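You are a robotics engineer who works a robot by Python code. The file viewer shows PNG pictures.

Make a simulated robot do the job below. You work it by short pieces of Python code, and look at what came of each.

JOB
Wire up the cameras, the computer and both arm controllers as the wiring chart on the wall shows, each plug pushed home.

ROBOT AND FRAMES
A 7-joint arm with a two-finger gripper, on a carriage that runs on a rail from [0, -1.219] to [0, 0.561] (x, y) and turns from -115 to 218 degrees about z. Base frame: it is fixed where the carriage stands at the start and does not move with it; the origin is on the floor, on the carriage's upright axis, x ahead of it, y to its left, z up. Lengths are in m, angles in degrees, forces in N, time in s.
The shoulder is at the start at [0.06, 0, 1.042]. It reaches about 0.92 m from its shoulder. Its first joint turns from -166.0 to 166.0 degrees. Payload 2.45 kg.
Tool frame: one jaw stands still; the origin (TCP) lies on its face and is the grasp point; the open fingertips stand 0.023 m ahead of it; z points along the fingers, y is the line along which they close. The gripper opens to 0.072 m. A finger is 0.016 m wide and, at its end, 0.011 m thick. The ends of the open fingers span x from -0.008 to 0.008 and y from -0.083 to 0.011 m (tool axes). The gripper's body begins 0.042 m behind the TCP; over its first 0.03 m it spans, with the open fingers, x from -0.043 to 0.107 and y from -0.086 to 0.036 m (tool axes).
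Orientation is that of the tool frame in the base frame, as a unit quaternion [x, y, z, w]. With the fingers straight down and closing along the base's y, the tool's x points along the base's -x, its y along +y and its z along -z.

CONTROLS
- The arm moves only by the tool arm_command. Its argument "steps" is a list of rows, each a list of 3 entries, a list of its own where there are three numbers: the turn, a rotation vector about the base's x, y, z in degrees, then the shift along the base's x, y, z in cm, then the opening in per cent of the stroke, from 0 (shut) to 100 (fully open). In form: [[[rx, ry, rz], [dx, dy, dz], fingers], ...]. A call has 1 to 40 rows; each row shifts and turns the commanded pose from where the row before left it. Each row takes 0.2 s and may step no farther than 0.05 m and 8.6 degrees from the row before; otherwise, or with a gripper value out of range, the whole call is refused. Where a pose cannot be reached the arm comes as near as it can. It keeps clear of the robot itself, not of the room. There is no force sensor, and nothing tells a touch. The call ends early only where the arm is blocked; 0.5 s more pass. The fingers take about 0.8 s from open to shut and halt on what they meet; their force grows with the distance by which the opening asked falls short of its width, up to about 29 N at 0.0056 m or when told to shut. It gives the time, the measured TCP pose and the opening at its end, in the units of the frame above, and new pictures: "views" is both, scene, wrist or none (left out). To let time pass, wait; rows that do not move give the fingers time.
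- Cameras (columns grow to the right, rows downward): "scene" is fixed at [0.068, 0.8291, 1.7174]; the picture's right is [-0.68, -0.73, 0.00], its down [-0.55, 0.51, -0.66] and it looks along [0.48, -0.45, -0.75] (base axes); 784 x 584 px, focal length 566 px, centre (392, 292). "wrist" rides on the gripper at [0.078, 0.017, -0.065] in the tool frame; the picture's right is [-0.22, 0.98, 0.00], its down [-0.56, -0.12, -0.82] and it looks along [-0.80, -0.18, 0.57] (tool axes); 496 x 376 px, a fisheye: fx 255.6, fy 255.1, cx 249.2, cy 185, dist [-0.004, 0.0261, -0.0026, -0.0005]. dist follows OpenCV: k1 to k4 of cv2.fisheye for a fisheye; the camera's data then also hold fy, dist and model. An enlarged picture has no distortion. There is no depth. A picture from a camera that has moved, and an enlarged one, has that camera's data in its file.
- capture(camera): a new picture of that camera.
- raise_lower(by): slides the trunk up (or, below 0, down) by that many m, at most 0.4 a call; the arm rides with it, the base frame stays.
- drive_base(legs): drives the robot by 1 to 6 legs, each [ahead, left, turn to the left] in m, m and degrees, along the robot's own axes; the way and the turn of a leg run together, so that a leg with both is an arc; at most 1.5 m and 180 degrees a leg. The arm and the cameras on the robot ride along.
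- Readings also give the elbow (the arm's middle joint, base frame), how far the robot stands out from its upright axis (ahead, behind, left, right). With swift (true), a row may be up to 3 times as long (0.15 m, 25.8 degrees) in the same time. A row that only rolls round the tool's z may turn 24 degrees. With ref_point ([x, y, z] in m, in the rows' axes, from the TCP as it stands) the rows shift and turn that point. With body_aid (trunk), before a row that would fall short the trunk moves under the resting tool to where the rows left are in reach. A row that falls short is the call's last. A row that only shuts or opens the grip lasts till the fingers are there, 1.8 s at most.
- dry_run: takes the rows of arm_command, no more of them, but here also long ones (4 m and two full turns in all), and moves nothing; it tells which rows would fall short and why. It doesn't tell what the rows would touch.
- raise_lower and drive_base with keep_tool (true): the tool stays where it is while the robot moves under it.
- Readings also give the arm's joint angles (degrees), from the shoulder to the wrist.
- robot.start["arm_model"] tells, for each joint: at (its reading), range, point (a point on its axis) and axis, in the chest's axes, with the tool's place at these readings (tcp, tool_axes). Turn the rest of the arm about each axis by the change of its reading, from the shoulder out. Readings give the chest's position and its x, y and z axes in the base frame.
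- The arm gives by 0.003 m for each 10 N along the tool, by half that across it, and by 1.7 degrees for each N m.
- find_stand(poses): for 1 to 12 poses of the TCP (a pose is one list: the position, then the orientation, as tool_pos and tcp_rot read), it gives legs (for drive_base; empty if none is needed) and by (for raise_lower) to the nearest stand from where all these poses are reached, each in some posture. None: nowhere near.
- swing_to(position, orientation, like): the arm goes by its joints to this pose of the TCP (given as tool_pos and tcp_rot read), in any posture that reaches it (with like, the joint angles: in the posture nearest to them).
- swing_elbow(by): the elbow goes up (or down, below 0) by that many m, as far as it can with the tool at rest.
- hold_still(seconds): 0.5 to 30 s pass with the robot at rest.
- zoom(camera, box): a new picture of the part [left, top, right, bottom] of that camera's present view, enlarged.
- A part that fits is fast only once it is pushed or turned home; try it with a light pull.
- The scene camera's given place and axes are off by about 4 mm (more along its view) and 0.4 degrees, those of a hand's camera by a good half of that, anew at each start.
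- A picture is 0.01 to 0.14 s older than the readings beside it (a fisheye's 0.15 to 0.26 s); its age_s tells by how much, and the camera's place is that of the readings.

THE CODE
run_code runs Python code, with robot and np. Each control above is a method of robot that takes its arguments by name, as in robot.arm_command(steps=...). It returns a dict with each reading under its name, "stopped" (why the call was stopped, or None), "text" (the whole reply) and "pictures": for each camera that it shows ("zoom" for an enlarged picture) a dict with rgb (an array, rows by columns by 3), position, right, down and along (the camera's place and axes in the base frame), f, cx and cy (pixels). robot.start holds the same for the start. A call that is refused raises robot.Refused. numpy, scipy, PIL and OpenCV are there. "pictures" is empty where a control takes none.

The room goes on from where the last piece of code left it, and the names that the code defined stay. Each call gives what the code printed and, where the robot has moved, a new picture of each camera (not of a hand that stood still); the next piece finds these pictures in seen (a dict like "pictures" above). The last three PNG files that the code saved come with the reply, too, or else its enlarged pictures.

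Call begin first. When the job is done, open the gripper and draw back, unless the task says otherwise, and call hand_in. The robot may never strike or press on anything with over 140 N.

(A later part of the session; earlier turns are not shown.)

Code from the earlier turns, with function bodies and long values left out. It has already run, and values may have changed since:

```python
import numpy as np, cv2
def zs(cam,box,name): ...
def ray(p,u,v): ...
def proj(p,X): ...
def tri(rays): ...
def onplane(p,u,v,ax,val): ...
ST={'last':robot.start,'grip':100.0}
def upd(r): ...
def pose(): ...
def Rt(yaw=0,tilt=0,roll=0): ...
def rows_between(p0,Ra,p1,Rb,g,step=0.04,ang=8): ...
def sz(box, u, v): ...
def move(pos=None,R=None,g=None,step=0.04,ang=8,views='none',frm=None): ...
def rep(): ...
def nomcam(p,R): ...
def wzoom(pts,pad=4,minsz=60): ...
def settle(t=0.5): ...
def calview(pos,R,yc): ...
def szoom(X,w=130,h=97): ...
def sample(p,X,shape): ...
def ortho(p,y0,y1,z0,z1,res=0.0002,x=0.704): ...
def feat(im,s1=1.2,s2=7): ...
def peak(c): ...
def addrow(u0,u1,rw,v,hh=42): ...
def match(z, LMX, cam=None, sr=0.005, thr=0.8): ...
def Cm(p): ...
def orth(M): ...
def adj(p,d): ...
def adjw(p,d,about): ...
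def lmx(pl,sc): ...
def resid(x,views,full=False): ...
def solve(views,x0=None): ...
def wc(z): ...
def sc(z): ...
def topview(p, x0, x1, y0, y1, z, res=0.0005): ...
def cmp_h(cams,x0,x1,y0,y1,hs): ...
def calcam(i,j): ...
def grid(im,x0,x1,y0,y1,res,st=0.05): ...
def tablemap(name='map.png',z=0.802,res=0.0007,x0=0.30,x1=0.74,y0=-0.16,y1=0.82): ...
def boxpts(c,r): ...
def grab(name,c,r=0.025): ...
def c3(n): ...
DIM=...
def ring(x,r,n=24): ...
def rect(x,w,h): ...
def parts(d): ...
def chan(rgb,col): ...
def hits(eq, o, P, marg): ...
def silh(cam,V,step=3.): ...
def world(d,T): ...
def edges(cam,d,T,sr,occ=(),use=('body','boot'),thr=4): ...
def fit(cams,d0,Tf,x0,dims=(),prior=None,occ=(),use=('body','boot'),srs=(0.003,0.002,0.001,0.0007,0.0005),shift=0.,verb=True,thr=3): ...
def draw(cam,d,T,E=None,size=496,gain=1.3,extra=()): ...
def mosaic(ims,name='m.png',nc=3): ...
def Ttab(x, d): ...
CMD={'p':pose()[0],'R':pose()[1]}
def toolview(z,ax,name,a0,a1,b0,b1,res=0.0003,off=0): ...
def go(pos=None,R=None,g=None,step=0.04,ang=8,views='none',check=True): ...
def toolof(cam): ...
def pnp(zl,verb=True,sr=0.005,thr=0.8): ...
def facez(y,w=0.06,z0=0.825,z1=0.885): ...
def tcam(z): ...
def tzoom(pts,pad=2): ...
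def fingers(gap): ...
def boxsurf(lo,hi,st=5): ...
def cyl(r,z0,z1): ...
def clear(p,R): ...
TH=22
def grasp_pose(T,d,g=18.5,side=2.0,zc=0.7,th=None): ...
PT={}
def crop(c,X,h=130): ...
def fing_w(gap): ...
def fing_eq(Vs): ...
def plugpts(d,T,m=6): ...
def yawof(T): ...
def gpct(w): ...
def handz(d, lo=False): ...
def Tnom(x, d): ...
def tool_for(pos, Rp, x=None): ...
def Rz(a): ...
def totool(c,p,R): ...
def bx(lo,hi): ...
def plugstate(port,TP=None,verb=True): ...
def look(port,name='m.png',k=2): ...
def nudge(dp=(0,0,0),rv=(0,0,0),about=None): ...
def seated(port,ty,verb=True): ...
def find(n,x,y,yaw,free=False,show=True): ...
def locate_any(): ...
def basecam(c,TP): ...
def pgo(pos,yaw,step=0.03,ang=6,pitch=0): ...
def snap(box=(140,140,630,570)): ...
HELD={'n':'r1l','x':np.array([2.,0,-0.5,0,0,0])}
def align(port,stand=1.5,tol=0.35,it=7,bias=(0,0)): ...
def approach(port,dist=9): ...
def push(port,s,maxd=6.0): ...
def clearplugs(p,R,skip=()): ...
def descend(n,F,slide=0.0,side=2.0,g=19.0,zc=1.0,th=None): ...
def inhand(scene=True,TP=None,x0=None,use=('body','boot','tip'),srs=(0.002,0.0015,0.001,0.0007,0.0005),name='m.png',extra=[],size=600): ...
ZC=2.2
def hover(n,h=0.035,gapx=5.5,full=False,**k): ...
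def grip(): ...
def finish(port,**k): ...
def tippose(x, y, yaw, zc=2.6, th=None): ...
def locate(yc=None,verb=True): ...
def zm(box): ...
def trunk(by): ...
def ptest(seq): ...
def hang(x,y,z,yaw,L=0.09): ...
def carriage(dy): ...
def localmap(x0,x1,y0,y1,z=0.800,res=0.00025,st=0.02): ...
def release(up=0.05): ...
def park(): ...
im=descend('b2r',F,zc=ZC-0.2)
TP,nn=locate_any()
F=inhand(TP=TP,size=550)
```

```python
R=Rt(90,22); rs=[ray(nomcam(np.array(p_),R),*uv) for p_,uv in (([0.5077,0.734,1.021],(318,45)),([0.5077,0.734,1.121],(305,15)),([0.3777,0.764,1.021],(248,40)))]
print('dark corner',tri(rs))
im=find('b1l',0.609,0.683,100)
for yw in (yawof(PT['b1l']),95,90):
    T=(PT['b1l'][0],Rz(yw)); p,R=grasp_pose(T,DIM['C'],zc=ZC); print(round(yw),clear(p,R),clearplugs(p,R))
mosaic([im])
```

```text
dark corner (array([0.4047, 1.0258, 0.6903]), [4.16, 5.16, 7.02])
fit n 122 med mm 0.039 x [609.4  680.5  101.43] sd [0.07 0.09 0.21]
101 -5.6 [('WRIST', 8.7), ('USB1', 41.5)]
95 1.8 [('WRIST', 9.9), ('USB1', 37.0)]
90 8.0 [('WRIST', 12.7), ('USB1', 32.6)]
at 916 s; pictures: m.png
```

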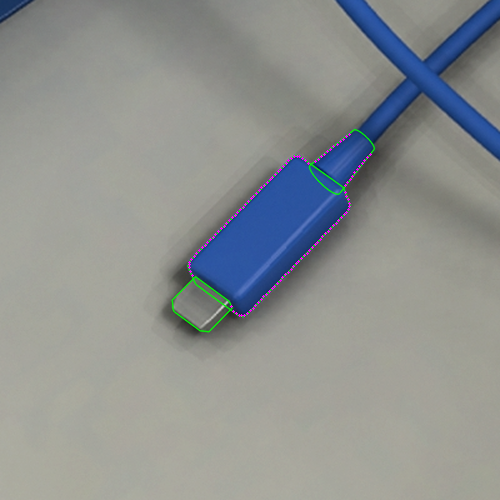

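```python
p,R=tippose(0.638,0.668,0); print(clear(p,R),clearplugs(p,R))
go([0.58,0.60,0.98],R,g=1); go(p+[0,0,0.05]); go(p+[0,0,0.01],step=0.015); go(p,step=0.005); rep()
go(p+[-0.045,0,0],step=0.008); go(p+[-0.04,0,0.002]); go(p+[-0.04,0,0.07],step=0.02)
go([0.55,0.45,0.98],Rt(45,TH))
mosaic([localmap(0.53,0.66,0.55,0.73)])
```

```text
43.7 [('WRIST', 23.1), ('USB1', 34.5)]
pos [0.6302 0.6682 0.8251] err mm [-0.5748  0.2    -0.084 ] deg [ 0.2904 -0.0133 -0.2936] gap 0.0 q [-6.6, 42.7, 17.6, 100.0, -55.7, 28.4, 52.7]
at 927 s; pictures: scene, wrist, m.png
```

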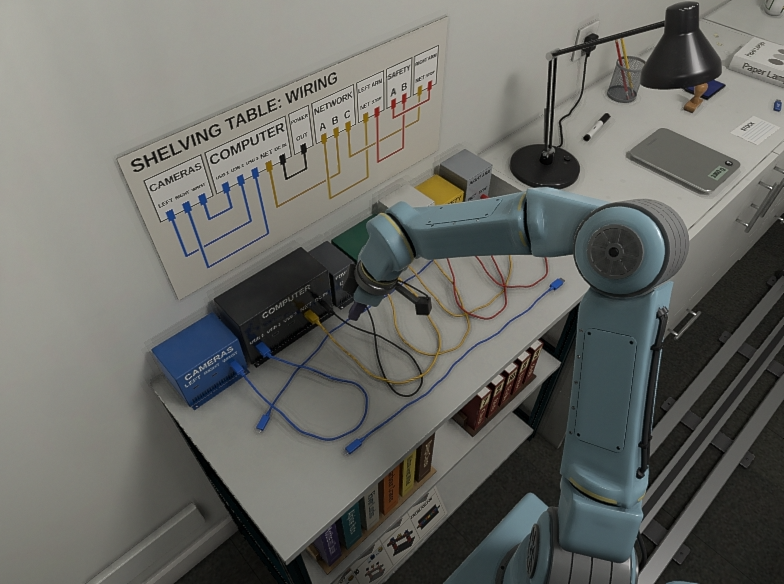

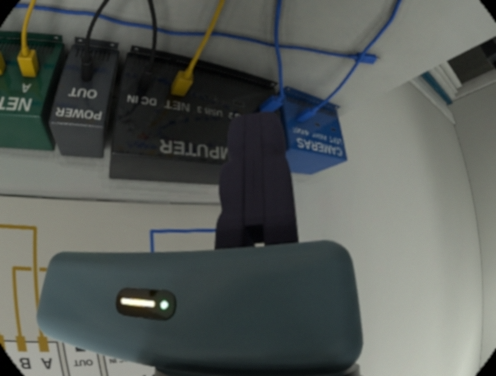

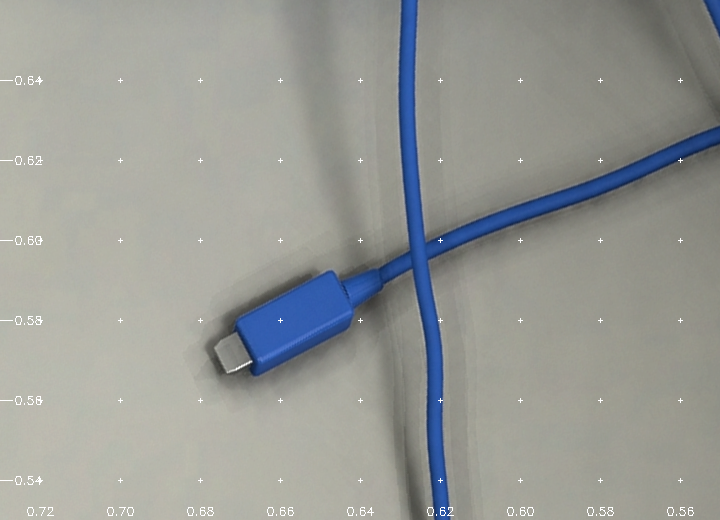

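```python
im=find('b1l',0.573,0.668,115)
go([0.56,0.63,0.93],Rt(110,TH))
F=hover('b1l',h=0.04); im=descend('b1l',F,zc=ZC-0.2,slide=0.012); mosaic([im],'m2.png')
grip()
if abs(ST['last']['finger_gap']-0.012)>0.0008: raise RuntimeError('odd gap')
go(CMD['p']+[-0.008,0.02,0.012],step=0.008)
pgo([0.575,0.76,0.83],95,step=0.012); pgo([0.58,0.84,0.87],90,step=0.012); pgo([0.58,0.84,1.02],90,step=0.012); settle(1)
mosaic([zm([200,230,500,455])],'m3.png')
```

```text
fit n 117 med mm 0.074 x [571.91 669.43 117.71] sd [0.08 0.09 0.19]
clear 18.8 [('WRIST', 9.6), ('USB1', 45.3)]
pos [0.576  0.6432 0.8631] err mm [-0.6755  0.2231 -1.284 ] deg [-0.1216  0.0878 -0.4305] gap 0.0179 q [27.2, 57.6, 62.7, 93.5, -50.6, 68.6, -97.2]
pnp n 20 med 0.075 corr [-0.34  0.16 -1.03] [-0.15 -0.11  0.  ]
true-cmd [-0.17 -0.38 -1.89]
fit n 234 med mm 0.057 x [571.96 669.43 117.65  -0.09   0.14   0.67] sd [0.05 0.08 0.17 0.1  0.36 0.7 ]
scene est [571.9 669.4 801.5] 117.7
pos [0.5758 0.6424 0.8235] err mm [-1.2537  0.015  -1.084 ] deg [ 0.1292  0.0676 -0.4018] gap 0.0179 q [26.2, 60.5, 60.1, 94.4, -51.3, 64.2, -95.8]
pnp n 2 med 0.152 corr [-0.07 -0.34  0.01] [-0.04 -0.05 -0.03]
gap 0.012 W 12.7
at 945 s; pictures: scene, wrist, m.png, m2.png, m3.png
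```

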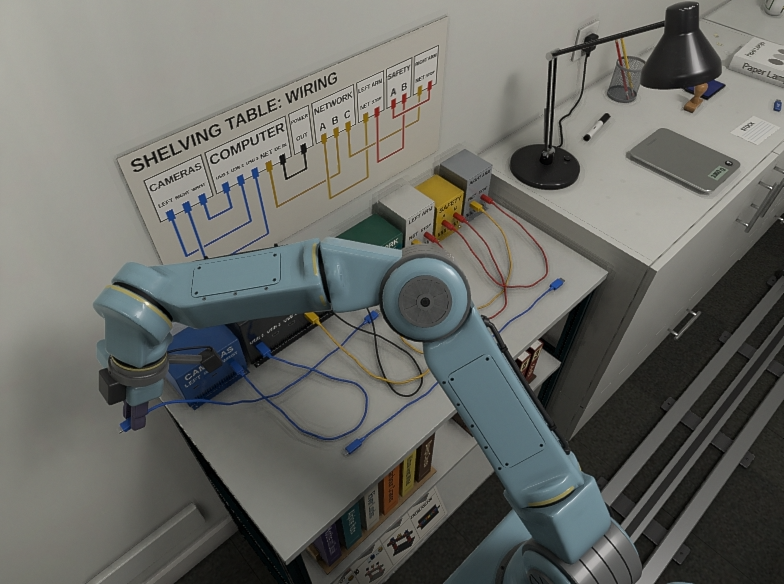

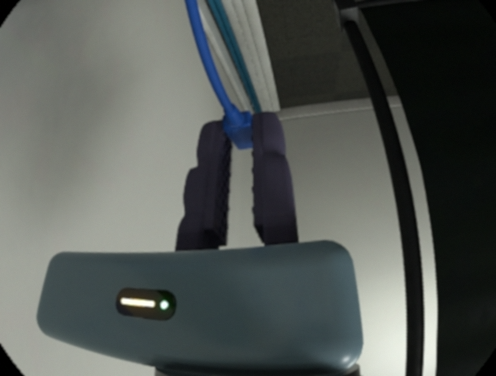

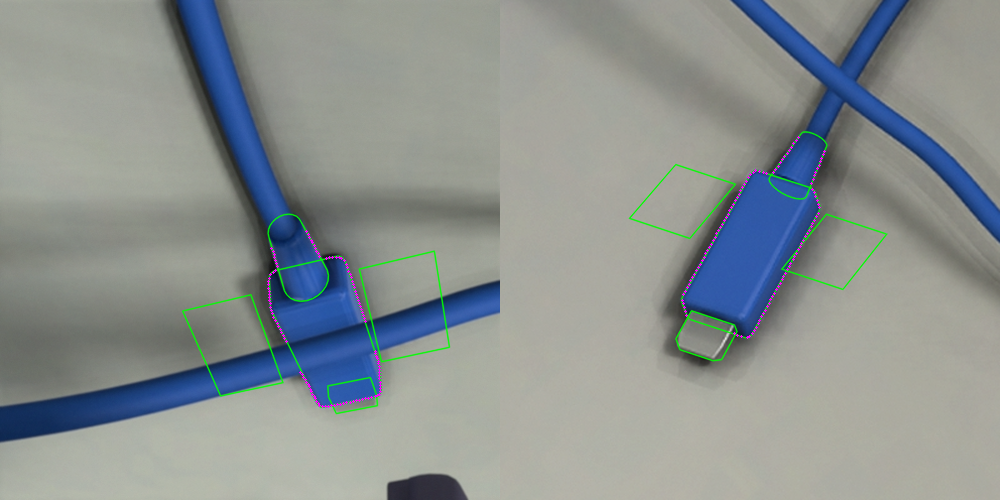

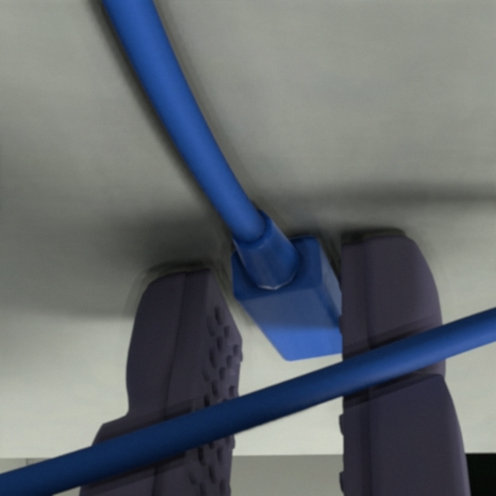

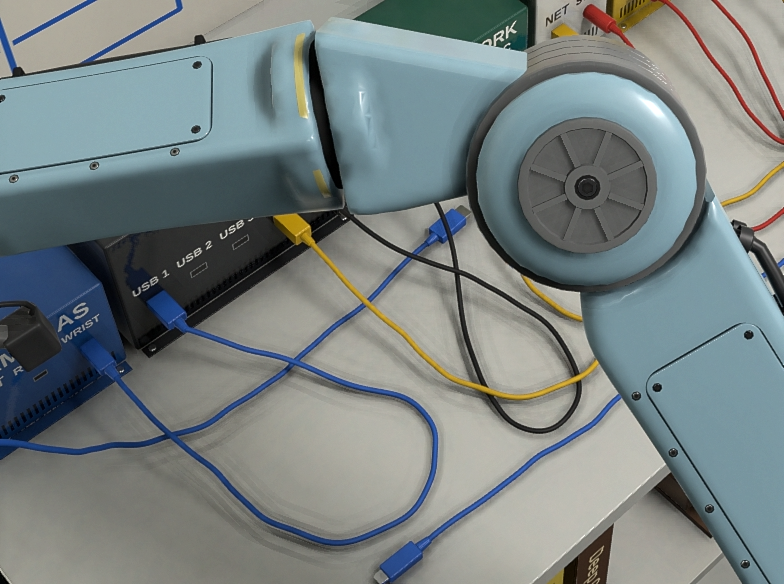

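```python
rep()
print(CMD, HELD)
import inspect
tablemap()
```

```text
pos [0.5729 0.8144 1.0409] err mm [-0.85    0.6252 -2.084 ] deg [-0.1432  0.221  -0.2874] gap 0.012 q [5.3, 43.2, 59.4, 75.1, -43.1, 76.2, -63.7]
{'p': array([0.5736, 0.8138, 1.0431]), 'R': array([[-0.    , -1.    ,  0.    ],
       [-0.9272,  0.    ,  0.3746],
       [-0.3746,  0.    , -0.9272]])} {'n': 'b1l', 'x': array([ 0.5,  0. , -1.3,  0. ,  0. ,  0. ])}
at 945 s; pictures: map.png
```

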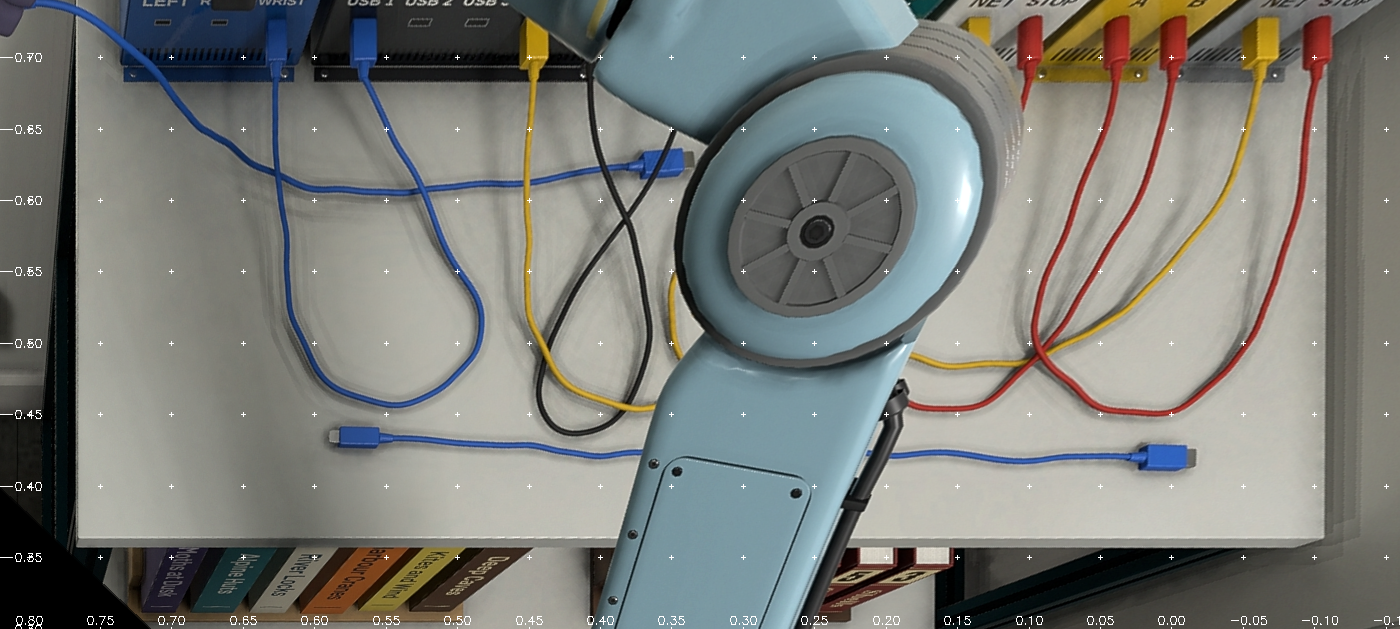

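```python
trunk(0.15)
pgo([0.58,0.86,1.12],90,step=0.02); settle(); rep()
tablemap()
mosaic([zm([140,250,480,500])],'m2.png')
```

```text
[-0.579, 0.011] [5.8, 52.6, 55.8, 88.2, -45.9, 54.1, -52.5] [-0.5  0.8 -2.6]
pos [0.5735 0.8357 1.1423] err mm [-0.25    2.1252 -0.584 ] deg [ 0.0159  0.221  -0.2873] gap 0.012 q [3.1, 46.6, 57.9, 78.3, -43.8, 68.9, -58.7]
at 950 s; pictures: scene, wrist, map.png, m2.png
```

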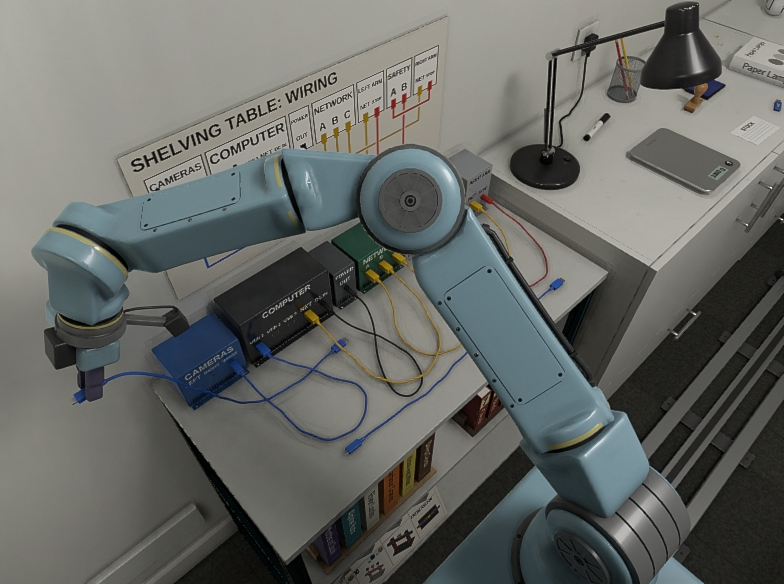

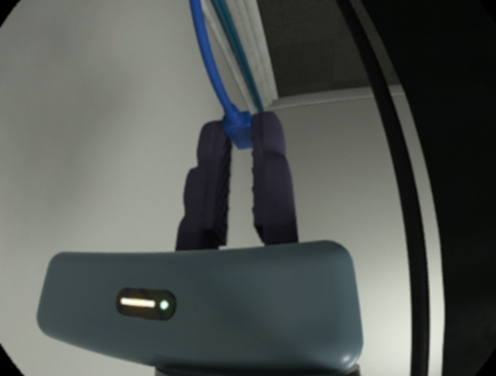

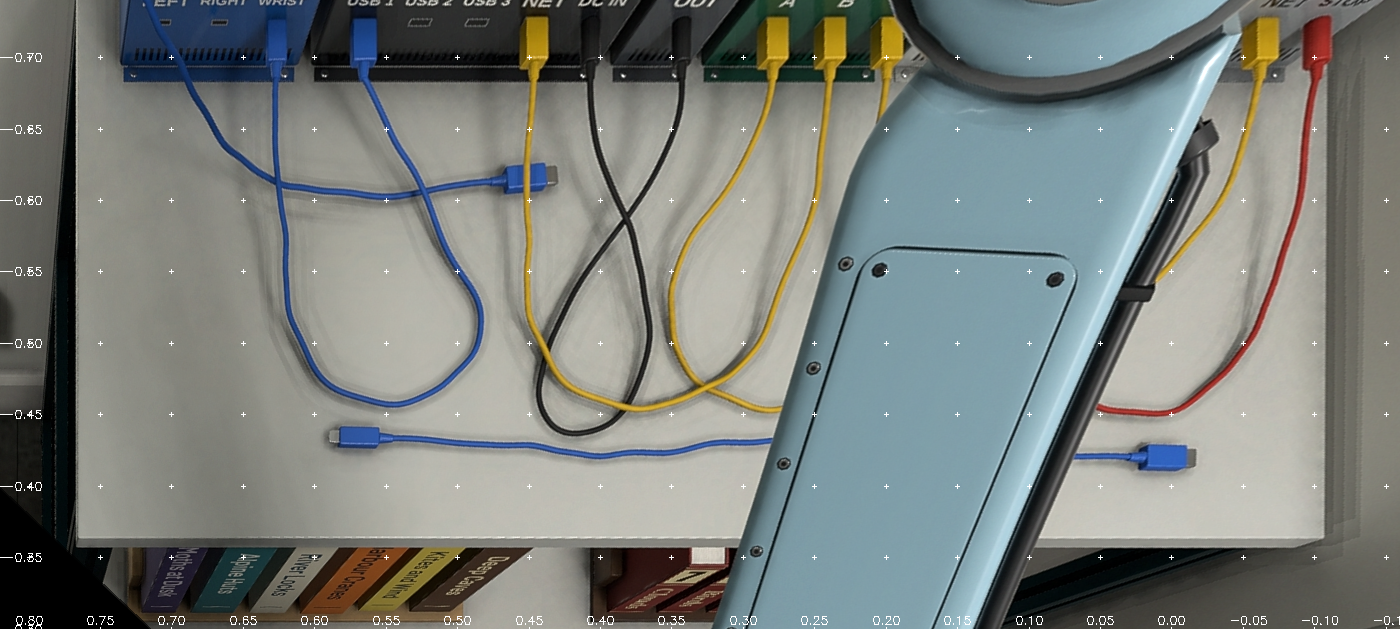

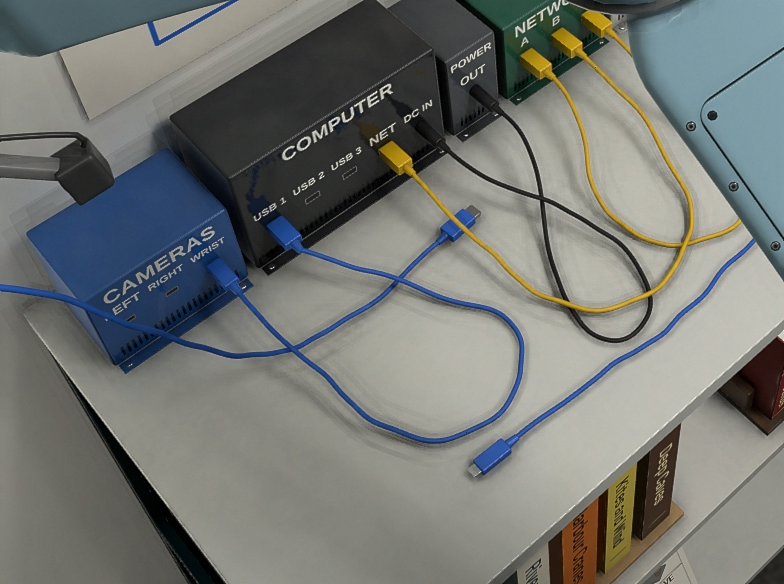

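```python
pgo([0.57,0.87,1.22],90,step=0.015); settle(); rep()
tablemap()
mosaic([zm([140,250,480,500])],'m2.png')
```

```text
pos [0.5629 0.8447 1.2426] err mm [-0.85    1.0252 -0.184 ] deg [ 0.0005  0.2053 -0.2076] gap 0.012 q [-0.4, 41.8, 58.9, 66.4, -45.5, 85.4, -64.9]
at 952 s; pictures: scene, wrist, map.png, m2.png
```

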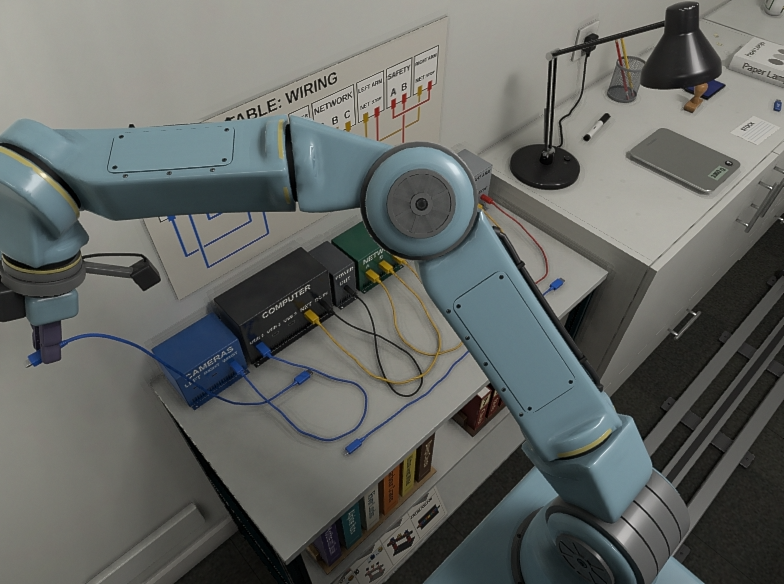

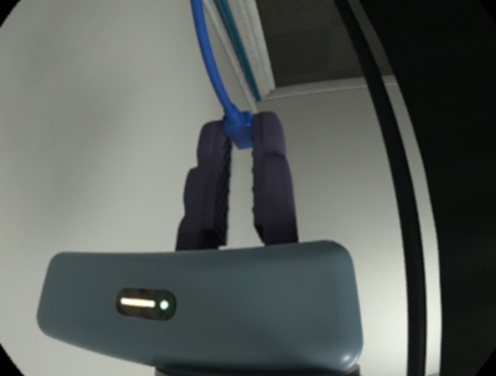

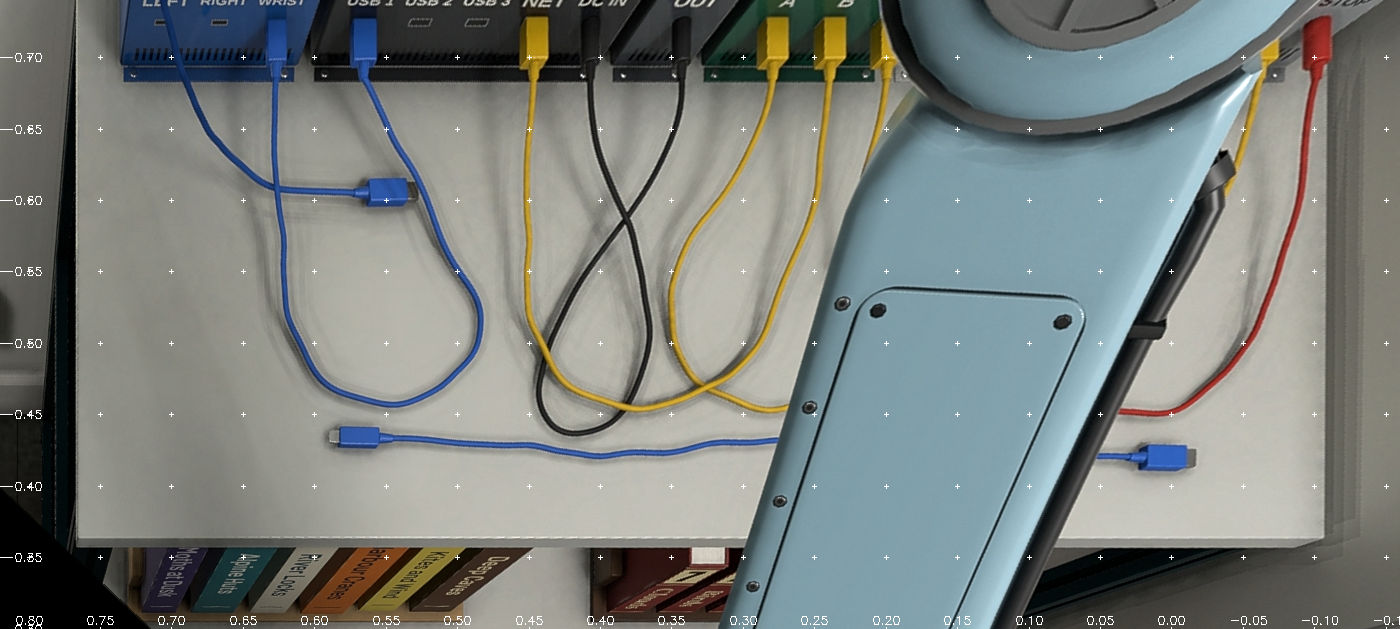

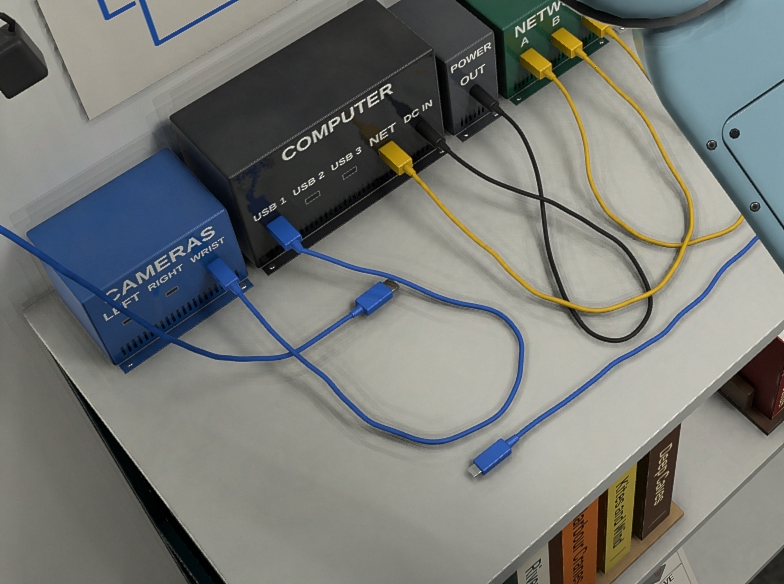

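```python
pgo([0.57,0.85,1.30],90,step=0.012); settle(); rep()
tablemap()
mosaic([zm([140,250,480,500])],'m2.png')
for yw in (110,125,135):
    ptest([(hang(0.55,0.70,1.39,90,0.08),90,0),(hang(0.55,0.55,1.39,yw,0.08),yw,0),(hang(0.47,0.64,1.25,yw,0.08),yw,0)])
```

```text
pos [0.5639 0.8244 1.3245] err mm [0.35   0.4252 1.416 ] deg [ 0.0005  0.2053 -0.2076] gap 0.012 q [-3.3, 39.0, 56.2, 53.0, -48.9, 102.5, -75.1]
6 every row is in reach
7 every row is in reach
8 every row is in reach
at 955 s; pictures: scene, wrist, map.png, m2.png
```

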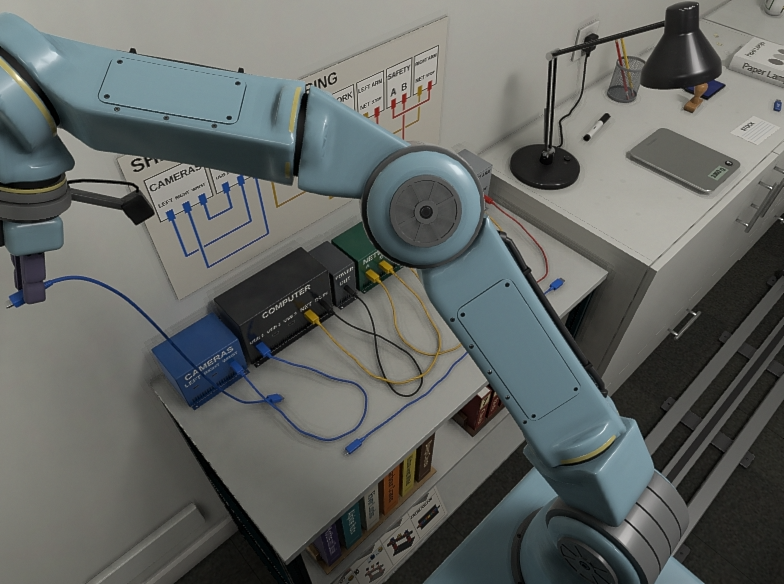

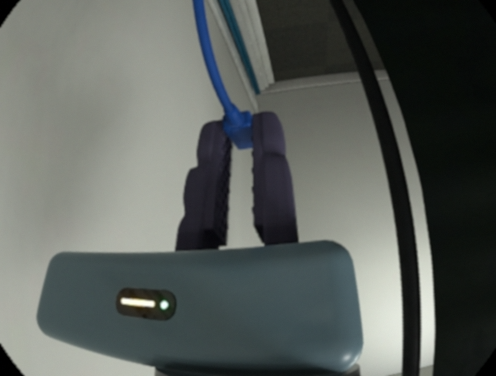

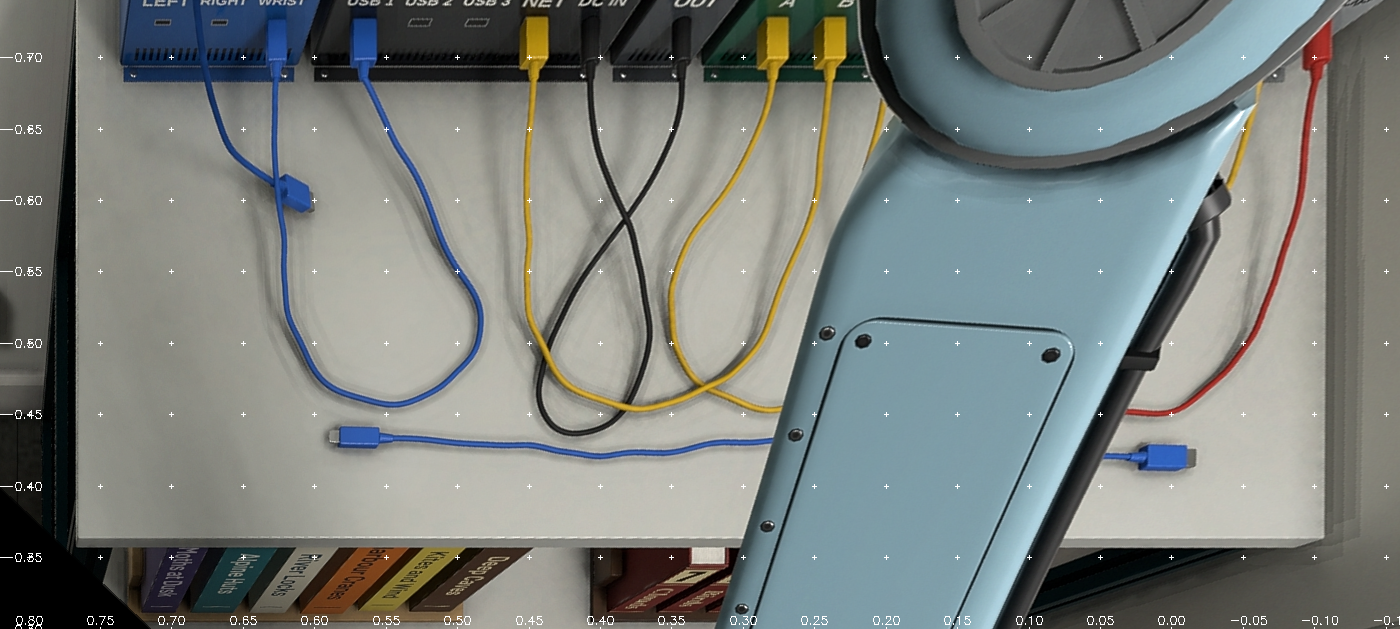

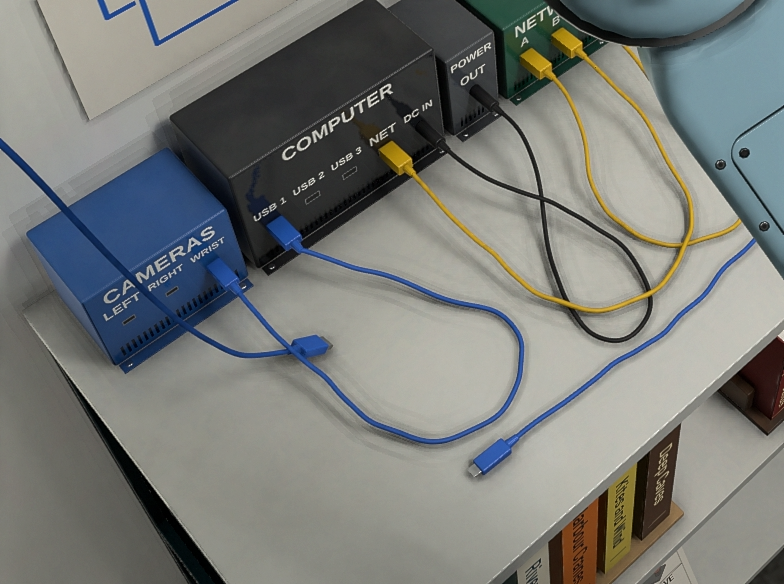

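```python
pgo([0.57,0.85,1.335],90,step=0.008); settle(); a=zm([180,300,380,450])
pgo([0.57,0.84,1.36],90,step=0.008); settle(); rep(); b=zm([180,300,380,450])
mosaic([a,b],'m2.png')
```

```text
pos [0.5648 0.8149 1.3821] err mm [ 1.25    1.1252 -0.884 ] deg [ 0.0005  0.2053 -0.2076] gap 0.012 q [-11.8, 40.3, 49.4, 33.2, -58.3, 123.6, -88.9]
at 959 s; pictures: scene, wrist, m2.png
```

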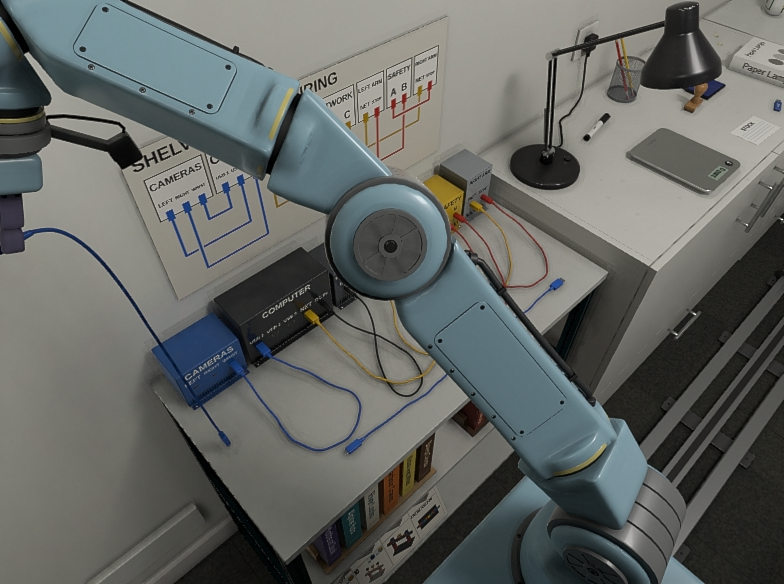

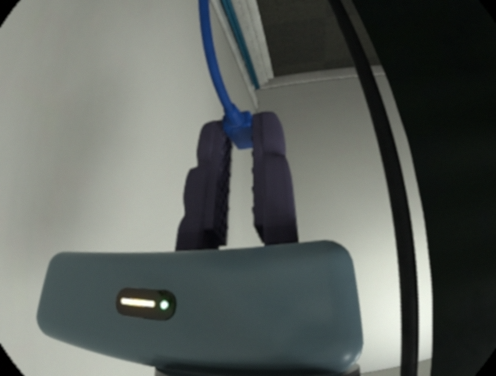

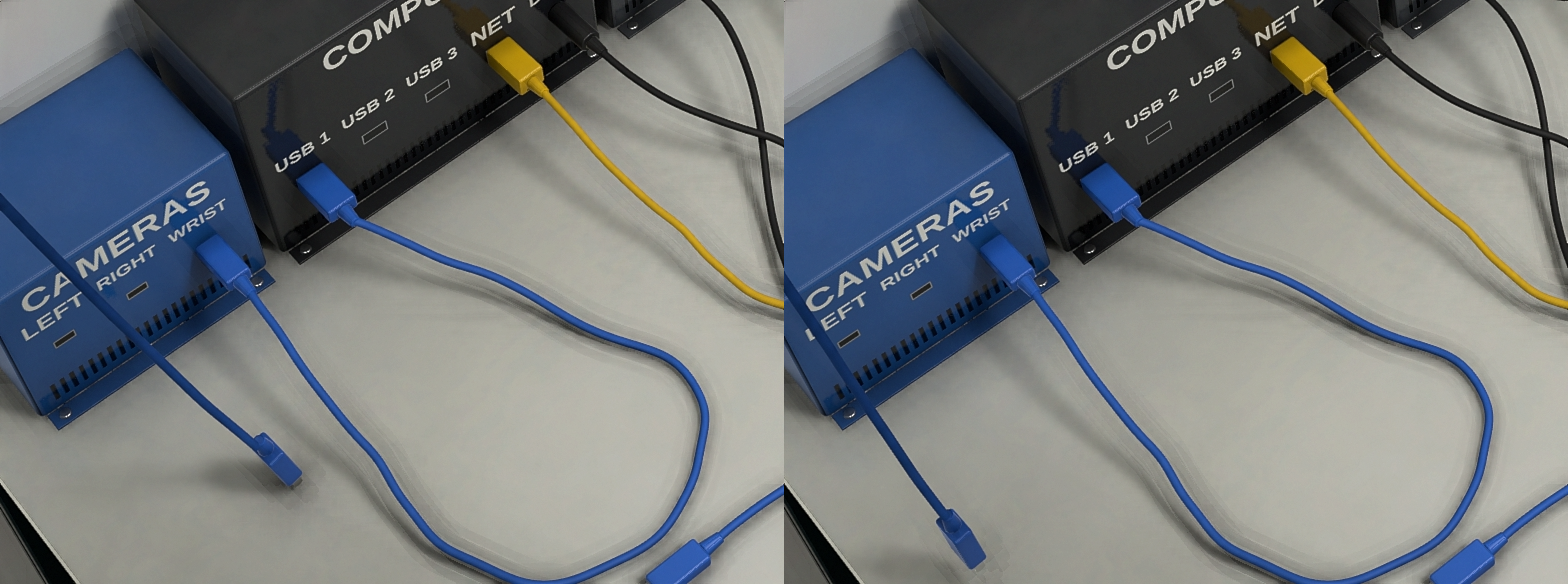

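```python
print([ (j['range']) for j in robot.start['arm_model']['joints']] if 'joints' in robot.start['arm_model'] else robot.start['arm_model'])
for z in (1.39,1.41):
  for yw in (120,135):
    ptest([(hang(0.56,0.72,z,90,0.08),90,0),(hang(0.56,0.55,z,yw,0.08),yw,0),(hang(0.47,0.64,1.25,yw,0.08),yw,0),(hang(0.43,0.70,1.1,yw,0.08),yw,0)])
```

```text
{'at': [-46.91, 10.62, -0.83, 111.29, -18.53, 68.21, 27.29], 'range': [[-164.0, 164.0], [-84.0, 118.0], [-147.0, 147.0], [2.0, 147.0], [-164.0, 164.0], [-164.0, 164.0], [-172.0, 172.0]], 'point': [[0.06, 0.0, -0.1684], [0.06, 0.0, 0.0], [0.0753, 0.0164, 0.1197], [0.1372, 0.0817, 0.3919], [0.2123, 0.1597, 0.3696], [0.3423, 0.2943, 0.2531], [0.3423, 0.2943, 0.1831]], 'axis': [[0.0, 0.0, -1.0], [-0.7303, 0.6831, 0.0], [0.1258, 0.1346, 0.9829], [-0.7205, 0.6935, -0.0027], [0.5897, 0.6106, -0.5285], [-0.397, 0.7696, -0.5002], [0.0, 0.0, -1.0]], 'slides': [False, False, False, False, False, False, False], 'tcp': [0.3423, 0.2943, 0.0715], 'tool_axes': [[-1.0, 0.0001, 0.0], [0.0001, 1.0, 0.0], [0.0, 0.0, -1.0]]}
7 every row is in reach
9 would fall short: row 5 (row 5: joint 6, 7 at its end (1 is at the shoulder); short by 0.005 m and 1.0 degrees; another posture of the arm reaches the last pose; with body_aid the robot looks for a place from which the rows are in reach)
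8 every row is in reach
10 would fall short: row 5 (row 5: joint 6 at its end (1 is at the shoulder); short by 0.045 m and 11.0 degrees; another posture of the arm reaches the last pose; with body_aid the robot looks for a place from which the rows are in reach)
at 962 s; pictures: scene, wrist
```

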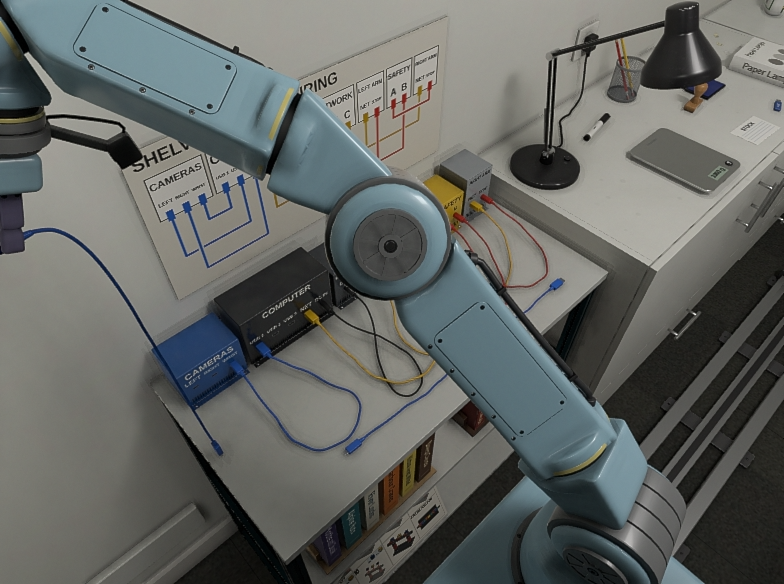

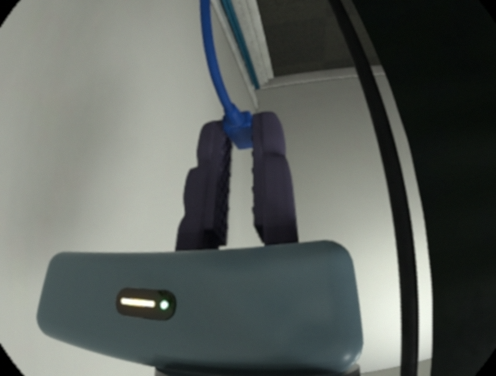

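```python
pgo(hang(0.565,0.72,1.385,90,0.08),90,step=0.008); rep()
pgo(hang(0.565,0.55,1.385,115,0.08),115,step=0.008,ang=2); rep()
r=upd(robot.hold_still(seconds=6)); print(r['elbow'] if 'elbow' in r else r.keys())
ims=[]
for i in range(4):
    ims.append(zm([200,310,400,460])[::2,::2]); 
mosaic(ims,'m2.png')
```

```text
pos [0.5594 0.7739 1.4082] err mm [0.75   0.1252 0.116 ] deg [ 0.0005  0.2053 -0.2076] gap 0.012 q [-8.0, 37.5, 48.4, 32.9, -58.6, 129.2, -95.0]
pos [0.5344 0.5971 1.4083] err mm [-2.1187  1.0471  0.216 ] deg [ 0.1632 -0.2859 -0.6955] gap 0.012 q [21.7, 31.0, 57.2, 49.8, -58.6, 140.9, -140.0]
[0.2814, 0.4447, 1.4325]
at 976 s; pictures: scene, wrist, m2.png
```

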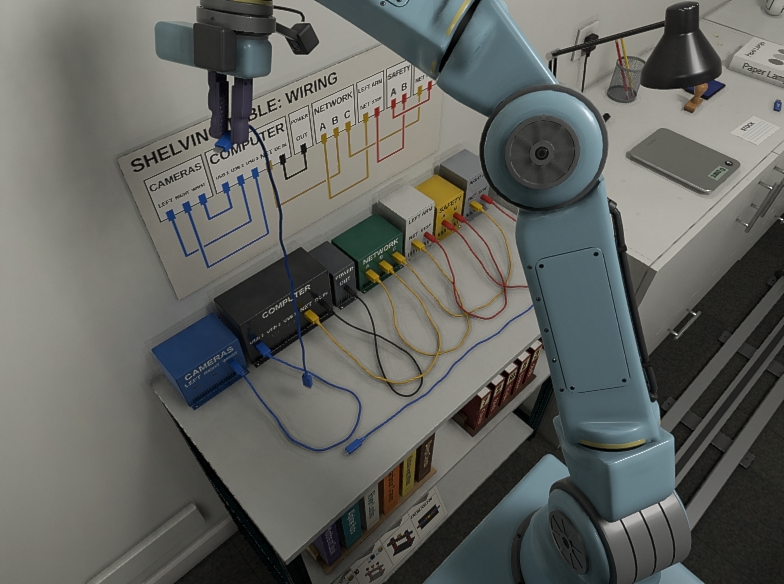

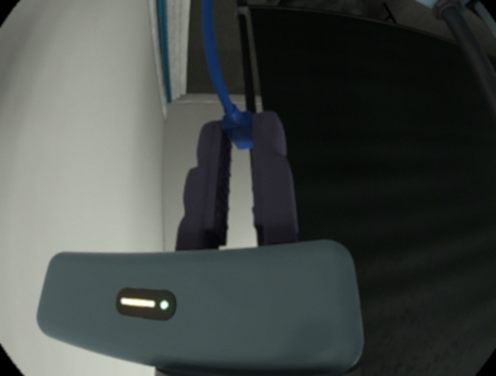

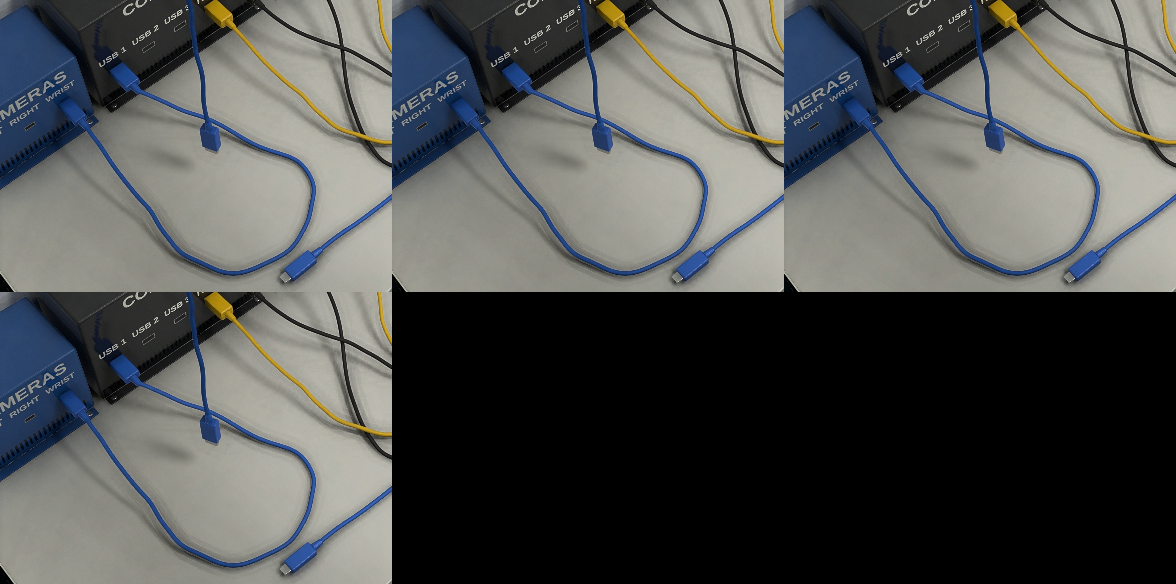

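```python
pgo(hang(0.555,0.55,1.36,115,0.08),115,step=0.006); settle(); a=zm([240,330,380,435])
pgo(hang(0.540,0.565,1.345,115,0.08),115,step=0.006); settle(); b=zm([240,330,380,435])
mosaic([a,b],'m2.png'); localmap(0.38,0.70,0.44,0.78)
```

```text
at 979 s; pictures: scene, wrist, m2.png
```

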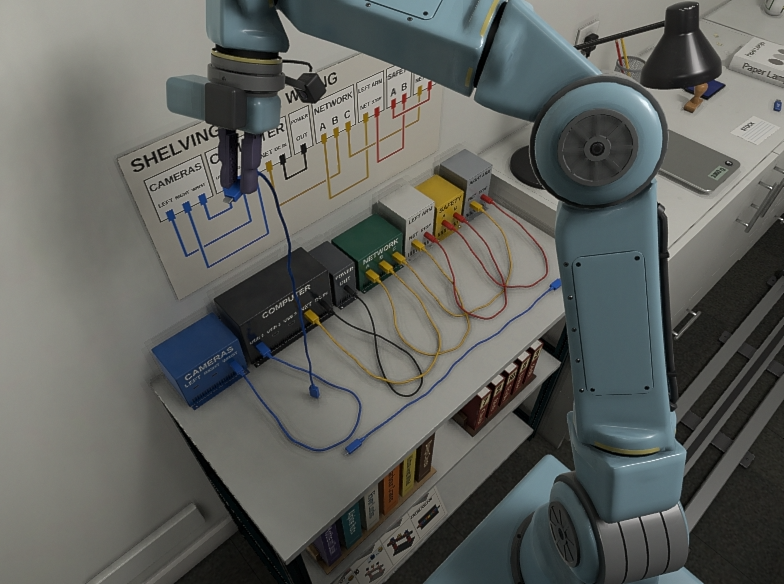

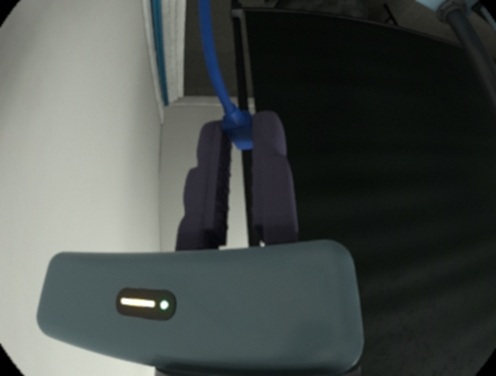

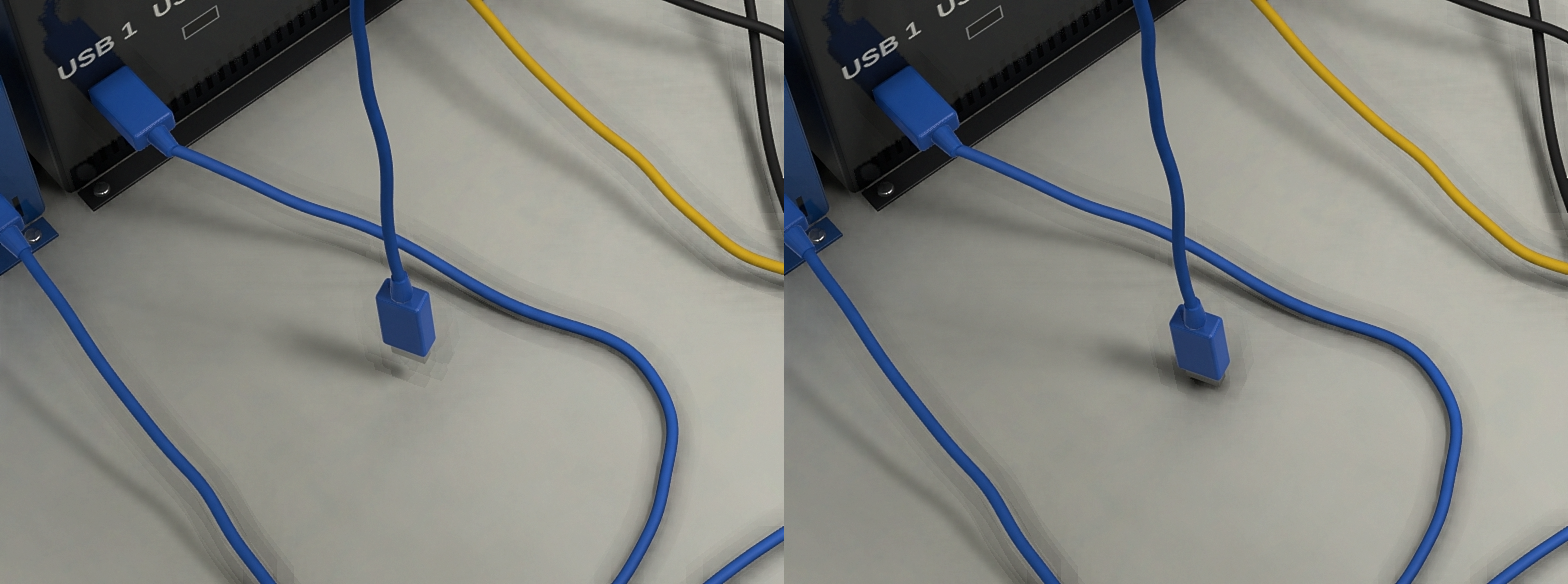

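```python
pgo(hang(0.515,0.615,1.335,115,0.08),115,step=0.01); settle(); a=zm([220,330,380,450])
pgo(hang(0.495,0.655,1.28,115,0.08),115,step=0.012); settle(); b=zm([220,330,380,450])
mosaic([a,b],'m2.png'); rep(); tablemap()
```

```text
pos [0.4655 0.7027 1.3019] err mm [-1.0187  1.6471 -1.584 ] deg [ 0.0869 -0.2373 -0.5826] gap 0.012 q [27.3, 21.9, 64.3, 85.7, -27.1, 96.1, -109.5]
at 984 s; pictures: scene, wrist, m2.png, map.png
```

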